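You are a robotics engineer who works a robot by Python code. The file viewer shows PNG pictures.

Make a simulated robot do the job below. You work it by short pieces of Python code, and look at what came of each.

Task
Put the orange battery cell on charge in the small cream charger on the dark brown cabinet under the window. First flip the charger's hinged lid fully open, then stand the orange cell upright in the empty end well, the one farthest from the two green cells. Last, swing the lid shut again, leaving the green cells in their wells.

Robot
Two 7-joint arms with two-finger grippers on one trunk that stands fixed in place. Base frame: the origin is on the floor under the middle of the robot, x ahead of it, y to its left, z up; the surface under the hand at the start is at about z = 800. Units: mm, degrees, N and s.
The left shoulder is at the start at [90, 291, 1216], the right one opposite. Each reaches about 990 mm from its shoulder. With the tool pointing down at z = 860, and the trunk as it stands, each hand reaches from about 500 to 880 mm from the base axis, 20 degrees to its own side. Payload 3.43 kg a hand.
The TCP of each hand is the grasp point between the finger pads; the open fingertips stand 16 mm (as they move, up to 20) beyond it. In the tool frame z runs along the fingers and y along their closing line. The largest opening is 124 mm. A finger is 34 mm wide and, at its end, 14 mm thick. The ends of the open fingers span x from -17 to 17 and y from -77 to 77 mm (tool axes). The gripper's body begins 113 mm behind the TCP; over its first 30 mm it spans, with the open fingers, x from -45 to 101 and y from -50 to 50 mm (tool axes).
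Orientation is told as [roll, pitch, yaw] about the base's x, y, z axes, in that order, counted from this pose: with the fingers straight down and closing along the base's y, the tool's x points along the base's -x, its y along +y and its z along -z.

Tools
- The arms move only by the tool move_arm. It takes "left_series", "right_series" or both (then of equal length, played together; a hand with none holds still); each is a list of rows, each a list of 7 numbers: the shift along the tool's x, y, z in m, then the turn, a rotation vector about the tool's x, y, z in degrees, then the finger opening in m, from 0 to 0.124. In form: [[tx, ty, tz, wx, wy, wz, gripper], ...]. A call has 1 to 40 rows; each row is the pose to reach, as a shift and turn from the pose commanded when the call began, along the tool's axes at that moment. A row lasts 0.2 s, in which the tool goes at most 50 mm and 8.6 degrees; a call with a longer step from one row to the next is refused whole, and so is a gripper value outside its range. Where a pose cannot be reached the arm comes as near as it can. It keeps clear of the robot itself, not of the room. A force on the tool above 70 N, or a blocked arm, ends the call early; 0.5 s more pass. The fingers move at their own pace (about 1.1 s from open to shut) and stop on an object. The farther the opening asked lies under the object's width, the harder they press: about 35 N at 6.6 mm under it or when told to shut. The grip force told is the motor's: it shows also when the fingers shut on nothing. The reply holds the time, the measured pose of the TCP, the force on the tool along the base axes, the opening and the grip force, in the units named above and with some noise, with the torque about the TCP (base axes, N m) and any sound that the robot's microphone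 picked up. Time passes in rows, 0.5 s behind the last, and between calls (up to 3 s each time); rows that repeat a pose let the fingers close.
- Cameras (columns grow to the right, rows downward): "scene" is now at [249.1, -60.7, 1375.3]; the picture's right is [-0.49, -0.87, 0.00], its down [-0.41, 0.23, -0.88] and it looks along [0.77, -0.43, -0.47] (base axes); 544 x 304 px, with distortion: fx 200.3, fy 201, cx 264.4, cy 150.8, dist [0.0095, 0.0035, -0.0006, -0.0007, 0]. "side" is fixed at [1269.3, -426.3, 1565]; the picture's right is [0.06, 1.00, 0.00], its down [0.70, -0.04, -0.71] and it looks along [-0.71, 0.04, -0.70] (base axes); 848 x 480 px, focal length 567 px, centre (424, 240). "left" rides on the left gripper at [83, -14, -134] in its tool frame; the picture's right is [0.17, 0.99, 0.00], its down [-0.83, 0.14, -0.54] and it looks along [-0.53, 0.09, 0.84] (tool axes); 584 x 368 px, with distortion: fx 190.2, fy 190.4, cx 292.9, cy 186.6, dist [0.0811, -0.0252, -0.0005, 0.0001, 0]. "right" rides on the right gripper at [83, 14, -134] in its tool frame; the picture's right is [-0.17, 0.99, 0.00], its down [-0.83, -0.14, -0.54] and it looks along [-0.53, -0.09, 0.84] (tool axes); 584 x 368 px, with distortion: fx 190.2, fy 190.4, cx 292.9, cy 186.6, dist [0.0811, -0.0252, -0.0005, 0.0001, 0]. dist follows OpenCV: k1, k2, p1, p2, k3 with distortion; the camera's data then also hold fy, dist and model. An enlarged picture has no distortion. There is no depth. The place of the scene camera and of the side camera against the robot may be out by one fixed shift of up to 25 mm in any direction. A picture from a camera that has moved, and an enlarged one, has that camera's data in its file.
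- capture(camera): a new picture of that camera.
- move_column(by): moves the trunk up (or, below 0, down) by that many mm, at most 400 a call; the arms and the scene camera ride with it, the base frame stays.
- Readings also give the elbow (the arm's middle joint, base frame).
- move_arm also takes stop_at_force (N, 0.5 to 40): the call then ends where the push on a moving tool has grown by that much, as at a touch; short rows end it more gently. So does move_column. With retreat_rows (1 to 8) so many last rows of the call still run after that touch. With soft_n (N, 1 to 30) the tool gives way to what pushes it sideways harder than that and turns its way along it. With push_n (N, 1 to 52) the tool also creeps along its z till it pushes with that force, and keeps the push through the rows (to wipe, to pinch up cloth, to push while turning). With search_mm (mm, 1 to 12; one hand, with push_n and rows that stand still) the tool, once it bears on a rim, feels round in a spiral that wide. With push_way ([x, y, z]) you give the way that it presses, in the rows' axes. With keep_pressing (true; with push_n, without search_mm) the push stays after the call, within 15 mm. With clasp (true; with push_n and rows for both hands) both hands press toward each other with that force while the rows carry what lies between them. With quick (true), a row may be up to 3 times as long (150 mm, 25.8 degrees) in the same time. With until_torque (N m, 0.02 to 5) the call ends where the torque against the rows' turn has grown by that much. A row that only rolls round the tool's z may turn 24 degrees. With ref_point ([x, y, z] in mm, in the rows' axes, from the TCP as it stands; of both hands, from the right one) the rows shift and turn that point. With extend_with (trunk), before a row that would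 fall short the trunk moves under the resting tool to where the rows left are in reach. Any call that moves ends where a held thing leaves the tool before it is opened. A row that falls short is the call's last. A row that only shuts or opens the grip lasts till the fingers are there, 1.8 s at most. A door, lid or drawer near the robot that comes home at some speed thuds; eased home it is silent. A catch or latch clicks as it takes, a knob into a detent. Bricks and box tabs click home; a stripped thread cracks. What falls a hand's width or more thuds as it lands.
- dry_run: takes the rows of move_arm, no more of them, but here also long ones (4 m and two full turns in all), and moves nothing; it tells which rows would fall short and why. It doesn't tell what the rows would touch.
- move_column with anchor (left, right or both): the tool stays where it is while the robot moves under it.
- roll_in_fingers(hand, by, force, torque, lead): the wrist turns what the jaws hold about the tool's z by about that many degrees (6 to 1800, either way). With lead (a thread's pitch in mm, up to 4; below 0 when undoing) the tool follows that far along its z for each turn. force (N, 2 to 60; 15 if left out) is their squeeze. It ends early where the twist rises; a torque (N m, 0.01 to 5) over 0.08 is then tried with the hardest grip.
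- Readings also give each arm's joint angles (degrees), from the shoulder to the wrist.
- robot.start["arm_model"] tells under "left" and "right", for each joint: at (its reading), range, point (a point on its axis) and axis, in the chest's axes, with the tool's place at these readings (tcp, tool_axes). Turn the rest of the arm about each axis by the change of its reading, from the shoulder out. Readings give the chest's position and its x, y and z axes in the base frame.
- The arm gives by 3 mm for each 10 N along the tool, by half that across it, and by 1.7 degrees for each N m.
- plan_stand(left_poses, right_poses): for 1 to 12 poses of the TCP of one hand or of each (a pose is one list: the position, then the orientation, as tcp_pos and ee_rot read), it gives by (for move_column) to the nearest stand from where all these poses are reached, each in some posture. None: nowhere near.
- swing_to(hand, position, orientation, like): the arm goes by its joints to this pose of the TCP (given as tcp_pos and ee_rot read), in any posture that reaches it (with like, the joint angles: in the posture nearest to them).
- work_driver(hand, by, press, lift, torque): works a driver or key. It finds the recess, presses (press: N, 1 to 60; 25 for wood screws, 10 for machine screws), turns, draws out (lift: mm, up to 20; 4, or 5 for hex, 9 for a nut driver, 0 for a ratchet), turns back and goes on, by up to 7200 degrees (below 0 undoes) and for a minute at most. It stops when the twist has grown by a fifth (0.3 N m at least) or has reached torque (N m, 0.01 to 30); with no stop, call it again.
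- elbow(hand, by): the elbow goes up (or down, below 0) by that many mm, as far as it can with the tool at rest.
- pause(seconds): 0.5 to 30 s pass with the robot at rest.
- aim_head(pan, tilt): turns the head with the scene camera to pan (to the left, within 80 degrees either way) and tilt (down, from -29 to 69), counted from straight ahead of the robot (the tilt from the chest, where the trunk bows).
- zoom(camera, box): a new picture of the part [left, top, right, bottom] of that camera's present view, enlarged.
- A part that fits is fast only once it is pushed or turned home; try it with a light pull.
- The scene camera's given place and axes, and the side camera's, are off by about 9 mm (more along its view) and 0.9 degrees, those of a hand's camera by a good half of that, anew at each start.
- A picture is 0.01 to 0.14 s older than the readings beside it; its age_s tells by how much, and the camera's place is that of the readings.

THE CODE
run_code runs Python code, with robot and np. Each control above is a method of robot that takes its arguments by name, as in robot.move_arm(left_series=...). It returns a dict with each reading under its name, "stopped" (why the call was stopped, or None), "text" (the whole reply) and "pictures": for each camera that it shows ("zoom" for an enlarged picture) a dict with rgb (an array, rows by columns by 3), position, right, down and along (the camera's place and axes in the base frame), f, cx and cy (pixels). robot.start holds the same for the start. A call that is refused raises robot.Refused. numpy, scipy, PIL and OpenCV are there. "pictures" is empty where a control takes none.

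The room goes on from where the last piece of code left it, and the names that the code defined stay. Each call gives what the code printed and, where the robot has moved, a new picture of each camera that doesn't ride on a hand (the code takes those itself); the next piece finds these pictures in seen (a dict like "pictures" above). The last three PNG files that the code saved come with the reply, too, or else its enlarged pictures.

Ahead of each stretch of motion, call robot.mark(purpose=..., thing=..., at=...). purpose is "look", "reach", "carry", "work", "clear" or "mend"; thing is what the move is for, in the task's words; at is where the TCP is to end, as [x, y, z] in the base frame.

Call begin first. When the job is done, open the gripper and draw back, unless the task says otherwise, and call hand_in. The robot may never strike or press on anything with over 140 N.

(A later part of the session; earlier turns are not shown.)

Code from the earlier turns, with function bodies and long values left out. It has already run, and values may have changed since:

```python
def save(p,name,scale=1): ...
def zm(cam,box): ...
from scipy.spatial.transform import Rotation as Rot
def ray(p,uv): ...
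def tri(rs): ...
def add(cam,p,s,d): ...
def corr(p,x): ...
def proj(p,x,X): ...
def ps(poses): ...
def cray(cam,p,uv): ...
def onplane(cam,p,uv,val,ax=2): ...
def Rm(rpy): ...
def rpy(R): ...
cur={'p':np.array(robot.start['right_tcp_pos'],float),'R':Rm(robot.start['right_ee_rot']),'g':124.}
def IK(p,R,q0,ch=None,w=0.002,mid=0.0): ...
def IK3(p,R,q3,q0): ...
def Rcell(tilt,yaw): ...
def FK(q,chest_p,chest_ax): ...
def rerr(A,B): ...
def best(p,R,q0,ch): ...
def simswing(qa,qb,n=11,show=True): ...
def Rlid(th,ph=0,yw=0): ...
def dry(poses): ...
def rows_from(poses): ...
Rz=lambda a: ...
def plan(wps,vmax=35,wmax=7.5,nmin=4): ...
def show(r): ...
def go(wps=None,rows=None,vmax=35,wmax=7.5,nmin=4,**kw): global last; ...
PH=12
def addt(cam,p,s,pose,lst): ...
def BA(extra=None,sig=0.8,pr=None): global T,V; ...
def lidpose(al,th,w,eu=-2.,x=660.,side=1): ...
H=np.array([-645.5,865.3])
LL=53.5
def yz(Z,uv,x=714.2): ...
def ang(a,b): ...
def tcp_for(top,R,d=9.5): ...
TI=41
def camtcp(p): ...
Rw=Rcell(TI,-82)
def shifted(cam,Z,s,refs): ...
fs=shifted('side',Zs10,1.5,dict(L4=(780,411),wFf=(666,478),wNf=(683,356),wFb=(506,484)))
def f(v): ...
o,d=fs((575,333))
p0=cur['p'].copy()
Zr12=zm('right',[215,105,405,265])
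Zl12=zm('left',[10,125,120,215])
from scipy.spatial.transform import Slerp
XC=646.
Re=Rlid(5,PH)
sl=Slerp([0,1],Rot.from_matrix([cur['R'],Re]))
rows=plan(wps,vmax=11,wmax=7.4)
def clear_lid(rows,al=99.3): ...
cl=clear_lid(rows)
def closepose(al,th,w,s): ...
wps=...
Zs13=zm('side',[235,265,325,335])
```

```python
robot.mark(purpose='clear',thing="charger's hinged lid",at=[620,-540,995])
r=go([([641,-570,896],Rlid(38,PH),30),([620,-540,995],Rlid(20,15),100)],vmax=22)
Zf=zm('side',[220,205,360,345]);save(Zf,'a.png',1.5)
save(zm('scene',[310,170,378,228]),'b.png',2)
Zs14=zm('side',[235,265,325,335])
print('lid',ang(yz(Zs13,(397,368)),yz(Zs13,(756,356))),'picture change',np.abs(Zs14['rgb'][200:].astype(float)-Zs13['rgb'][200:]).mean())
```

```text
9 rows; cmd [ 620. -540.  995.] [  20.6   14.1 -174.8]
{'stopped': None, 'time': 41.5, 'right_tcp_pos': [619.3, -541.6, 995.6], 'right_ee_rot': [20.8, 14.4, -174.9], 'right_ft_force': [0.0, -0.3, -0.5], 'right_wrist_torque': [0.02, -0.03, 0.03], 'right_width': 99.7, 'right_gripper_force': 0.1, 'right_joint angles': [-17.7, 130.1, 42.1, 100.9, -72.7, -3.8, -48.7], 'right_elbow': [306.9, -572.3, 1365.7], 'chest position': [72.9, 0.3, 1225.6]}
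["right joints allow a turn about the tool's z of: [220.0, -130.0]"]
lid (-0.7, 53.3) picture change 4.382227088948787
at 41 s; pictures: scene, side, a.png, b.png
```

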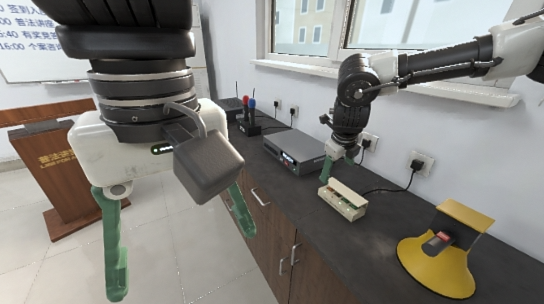

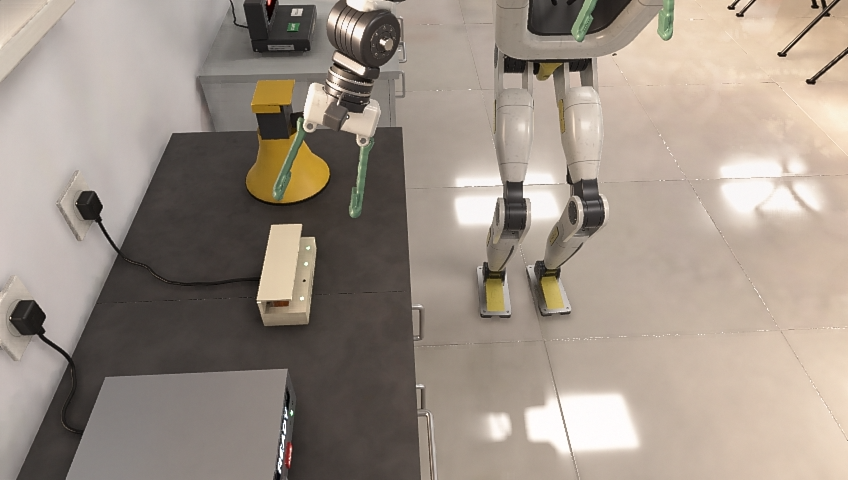

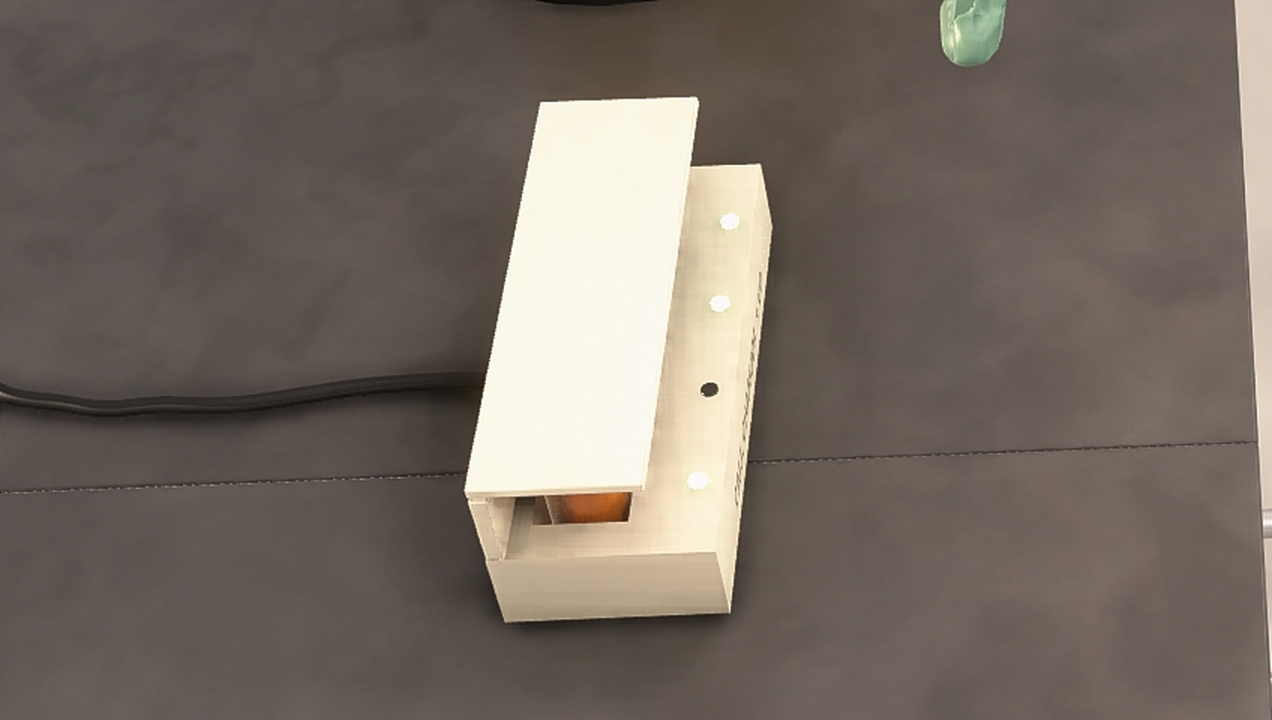

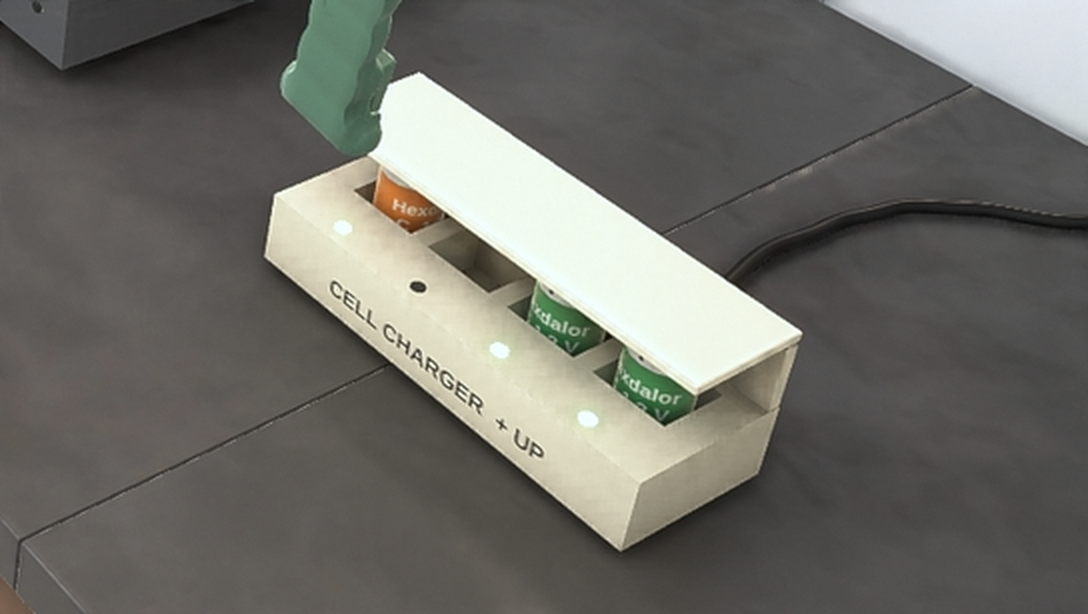

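Request:
hand_in()

```text
Handed in.
```

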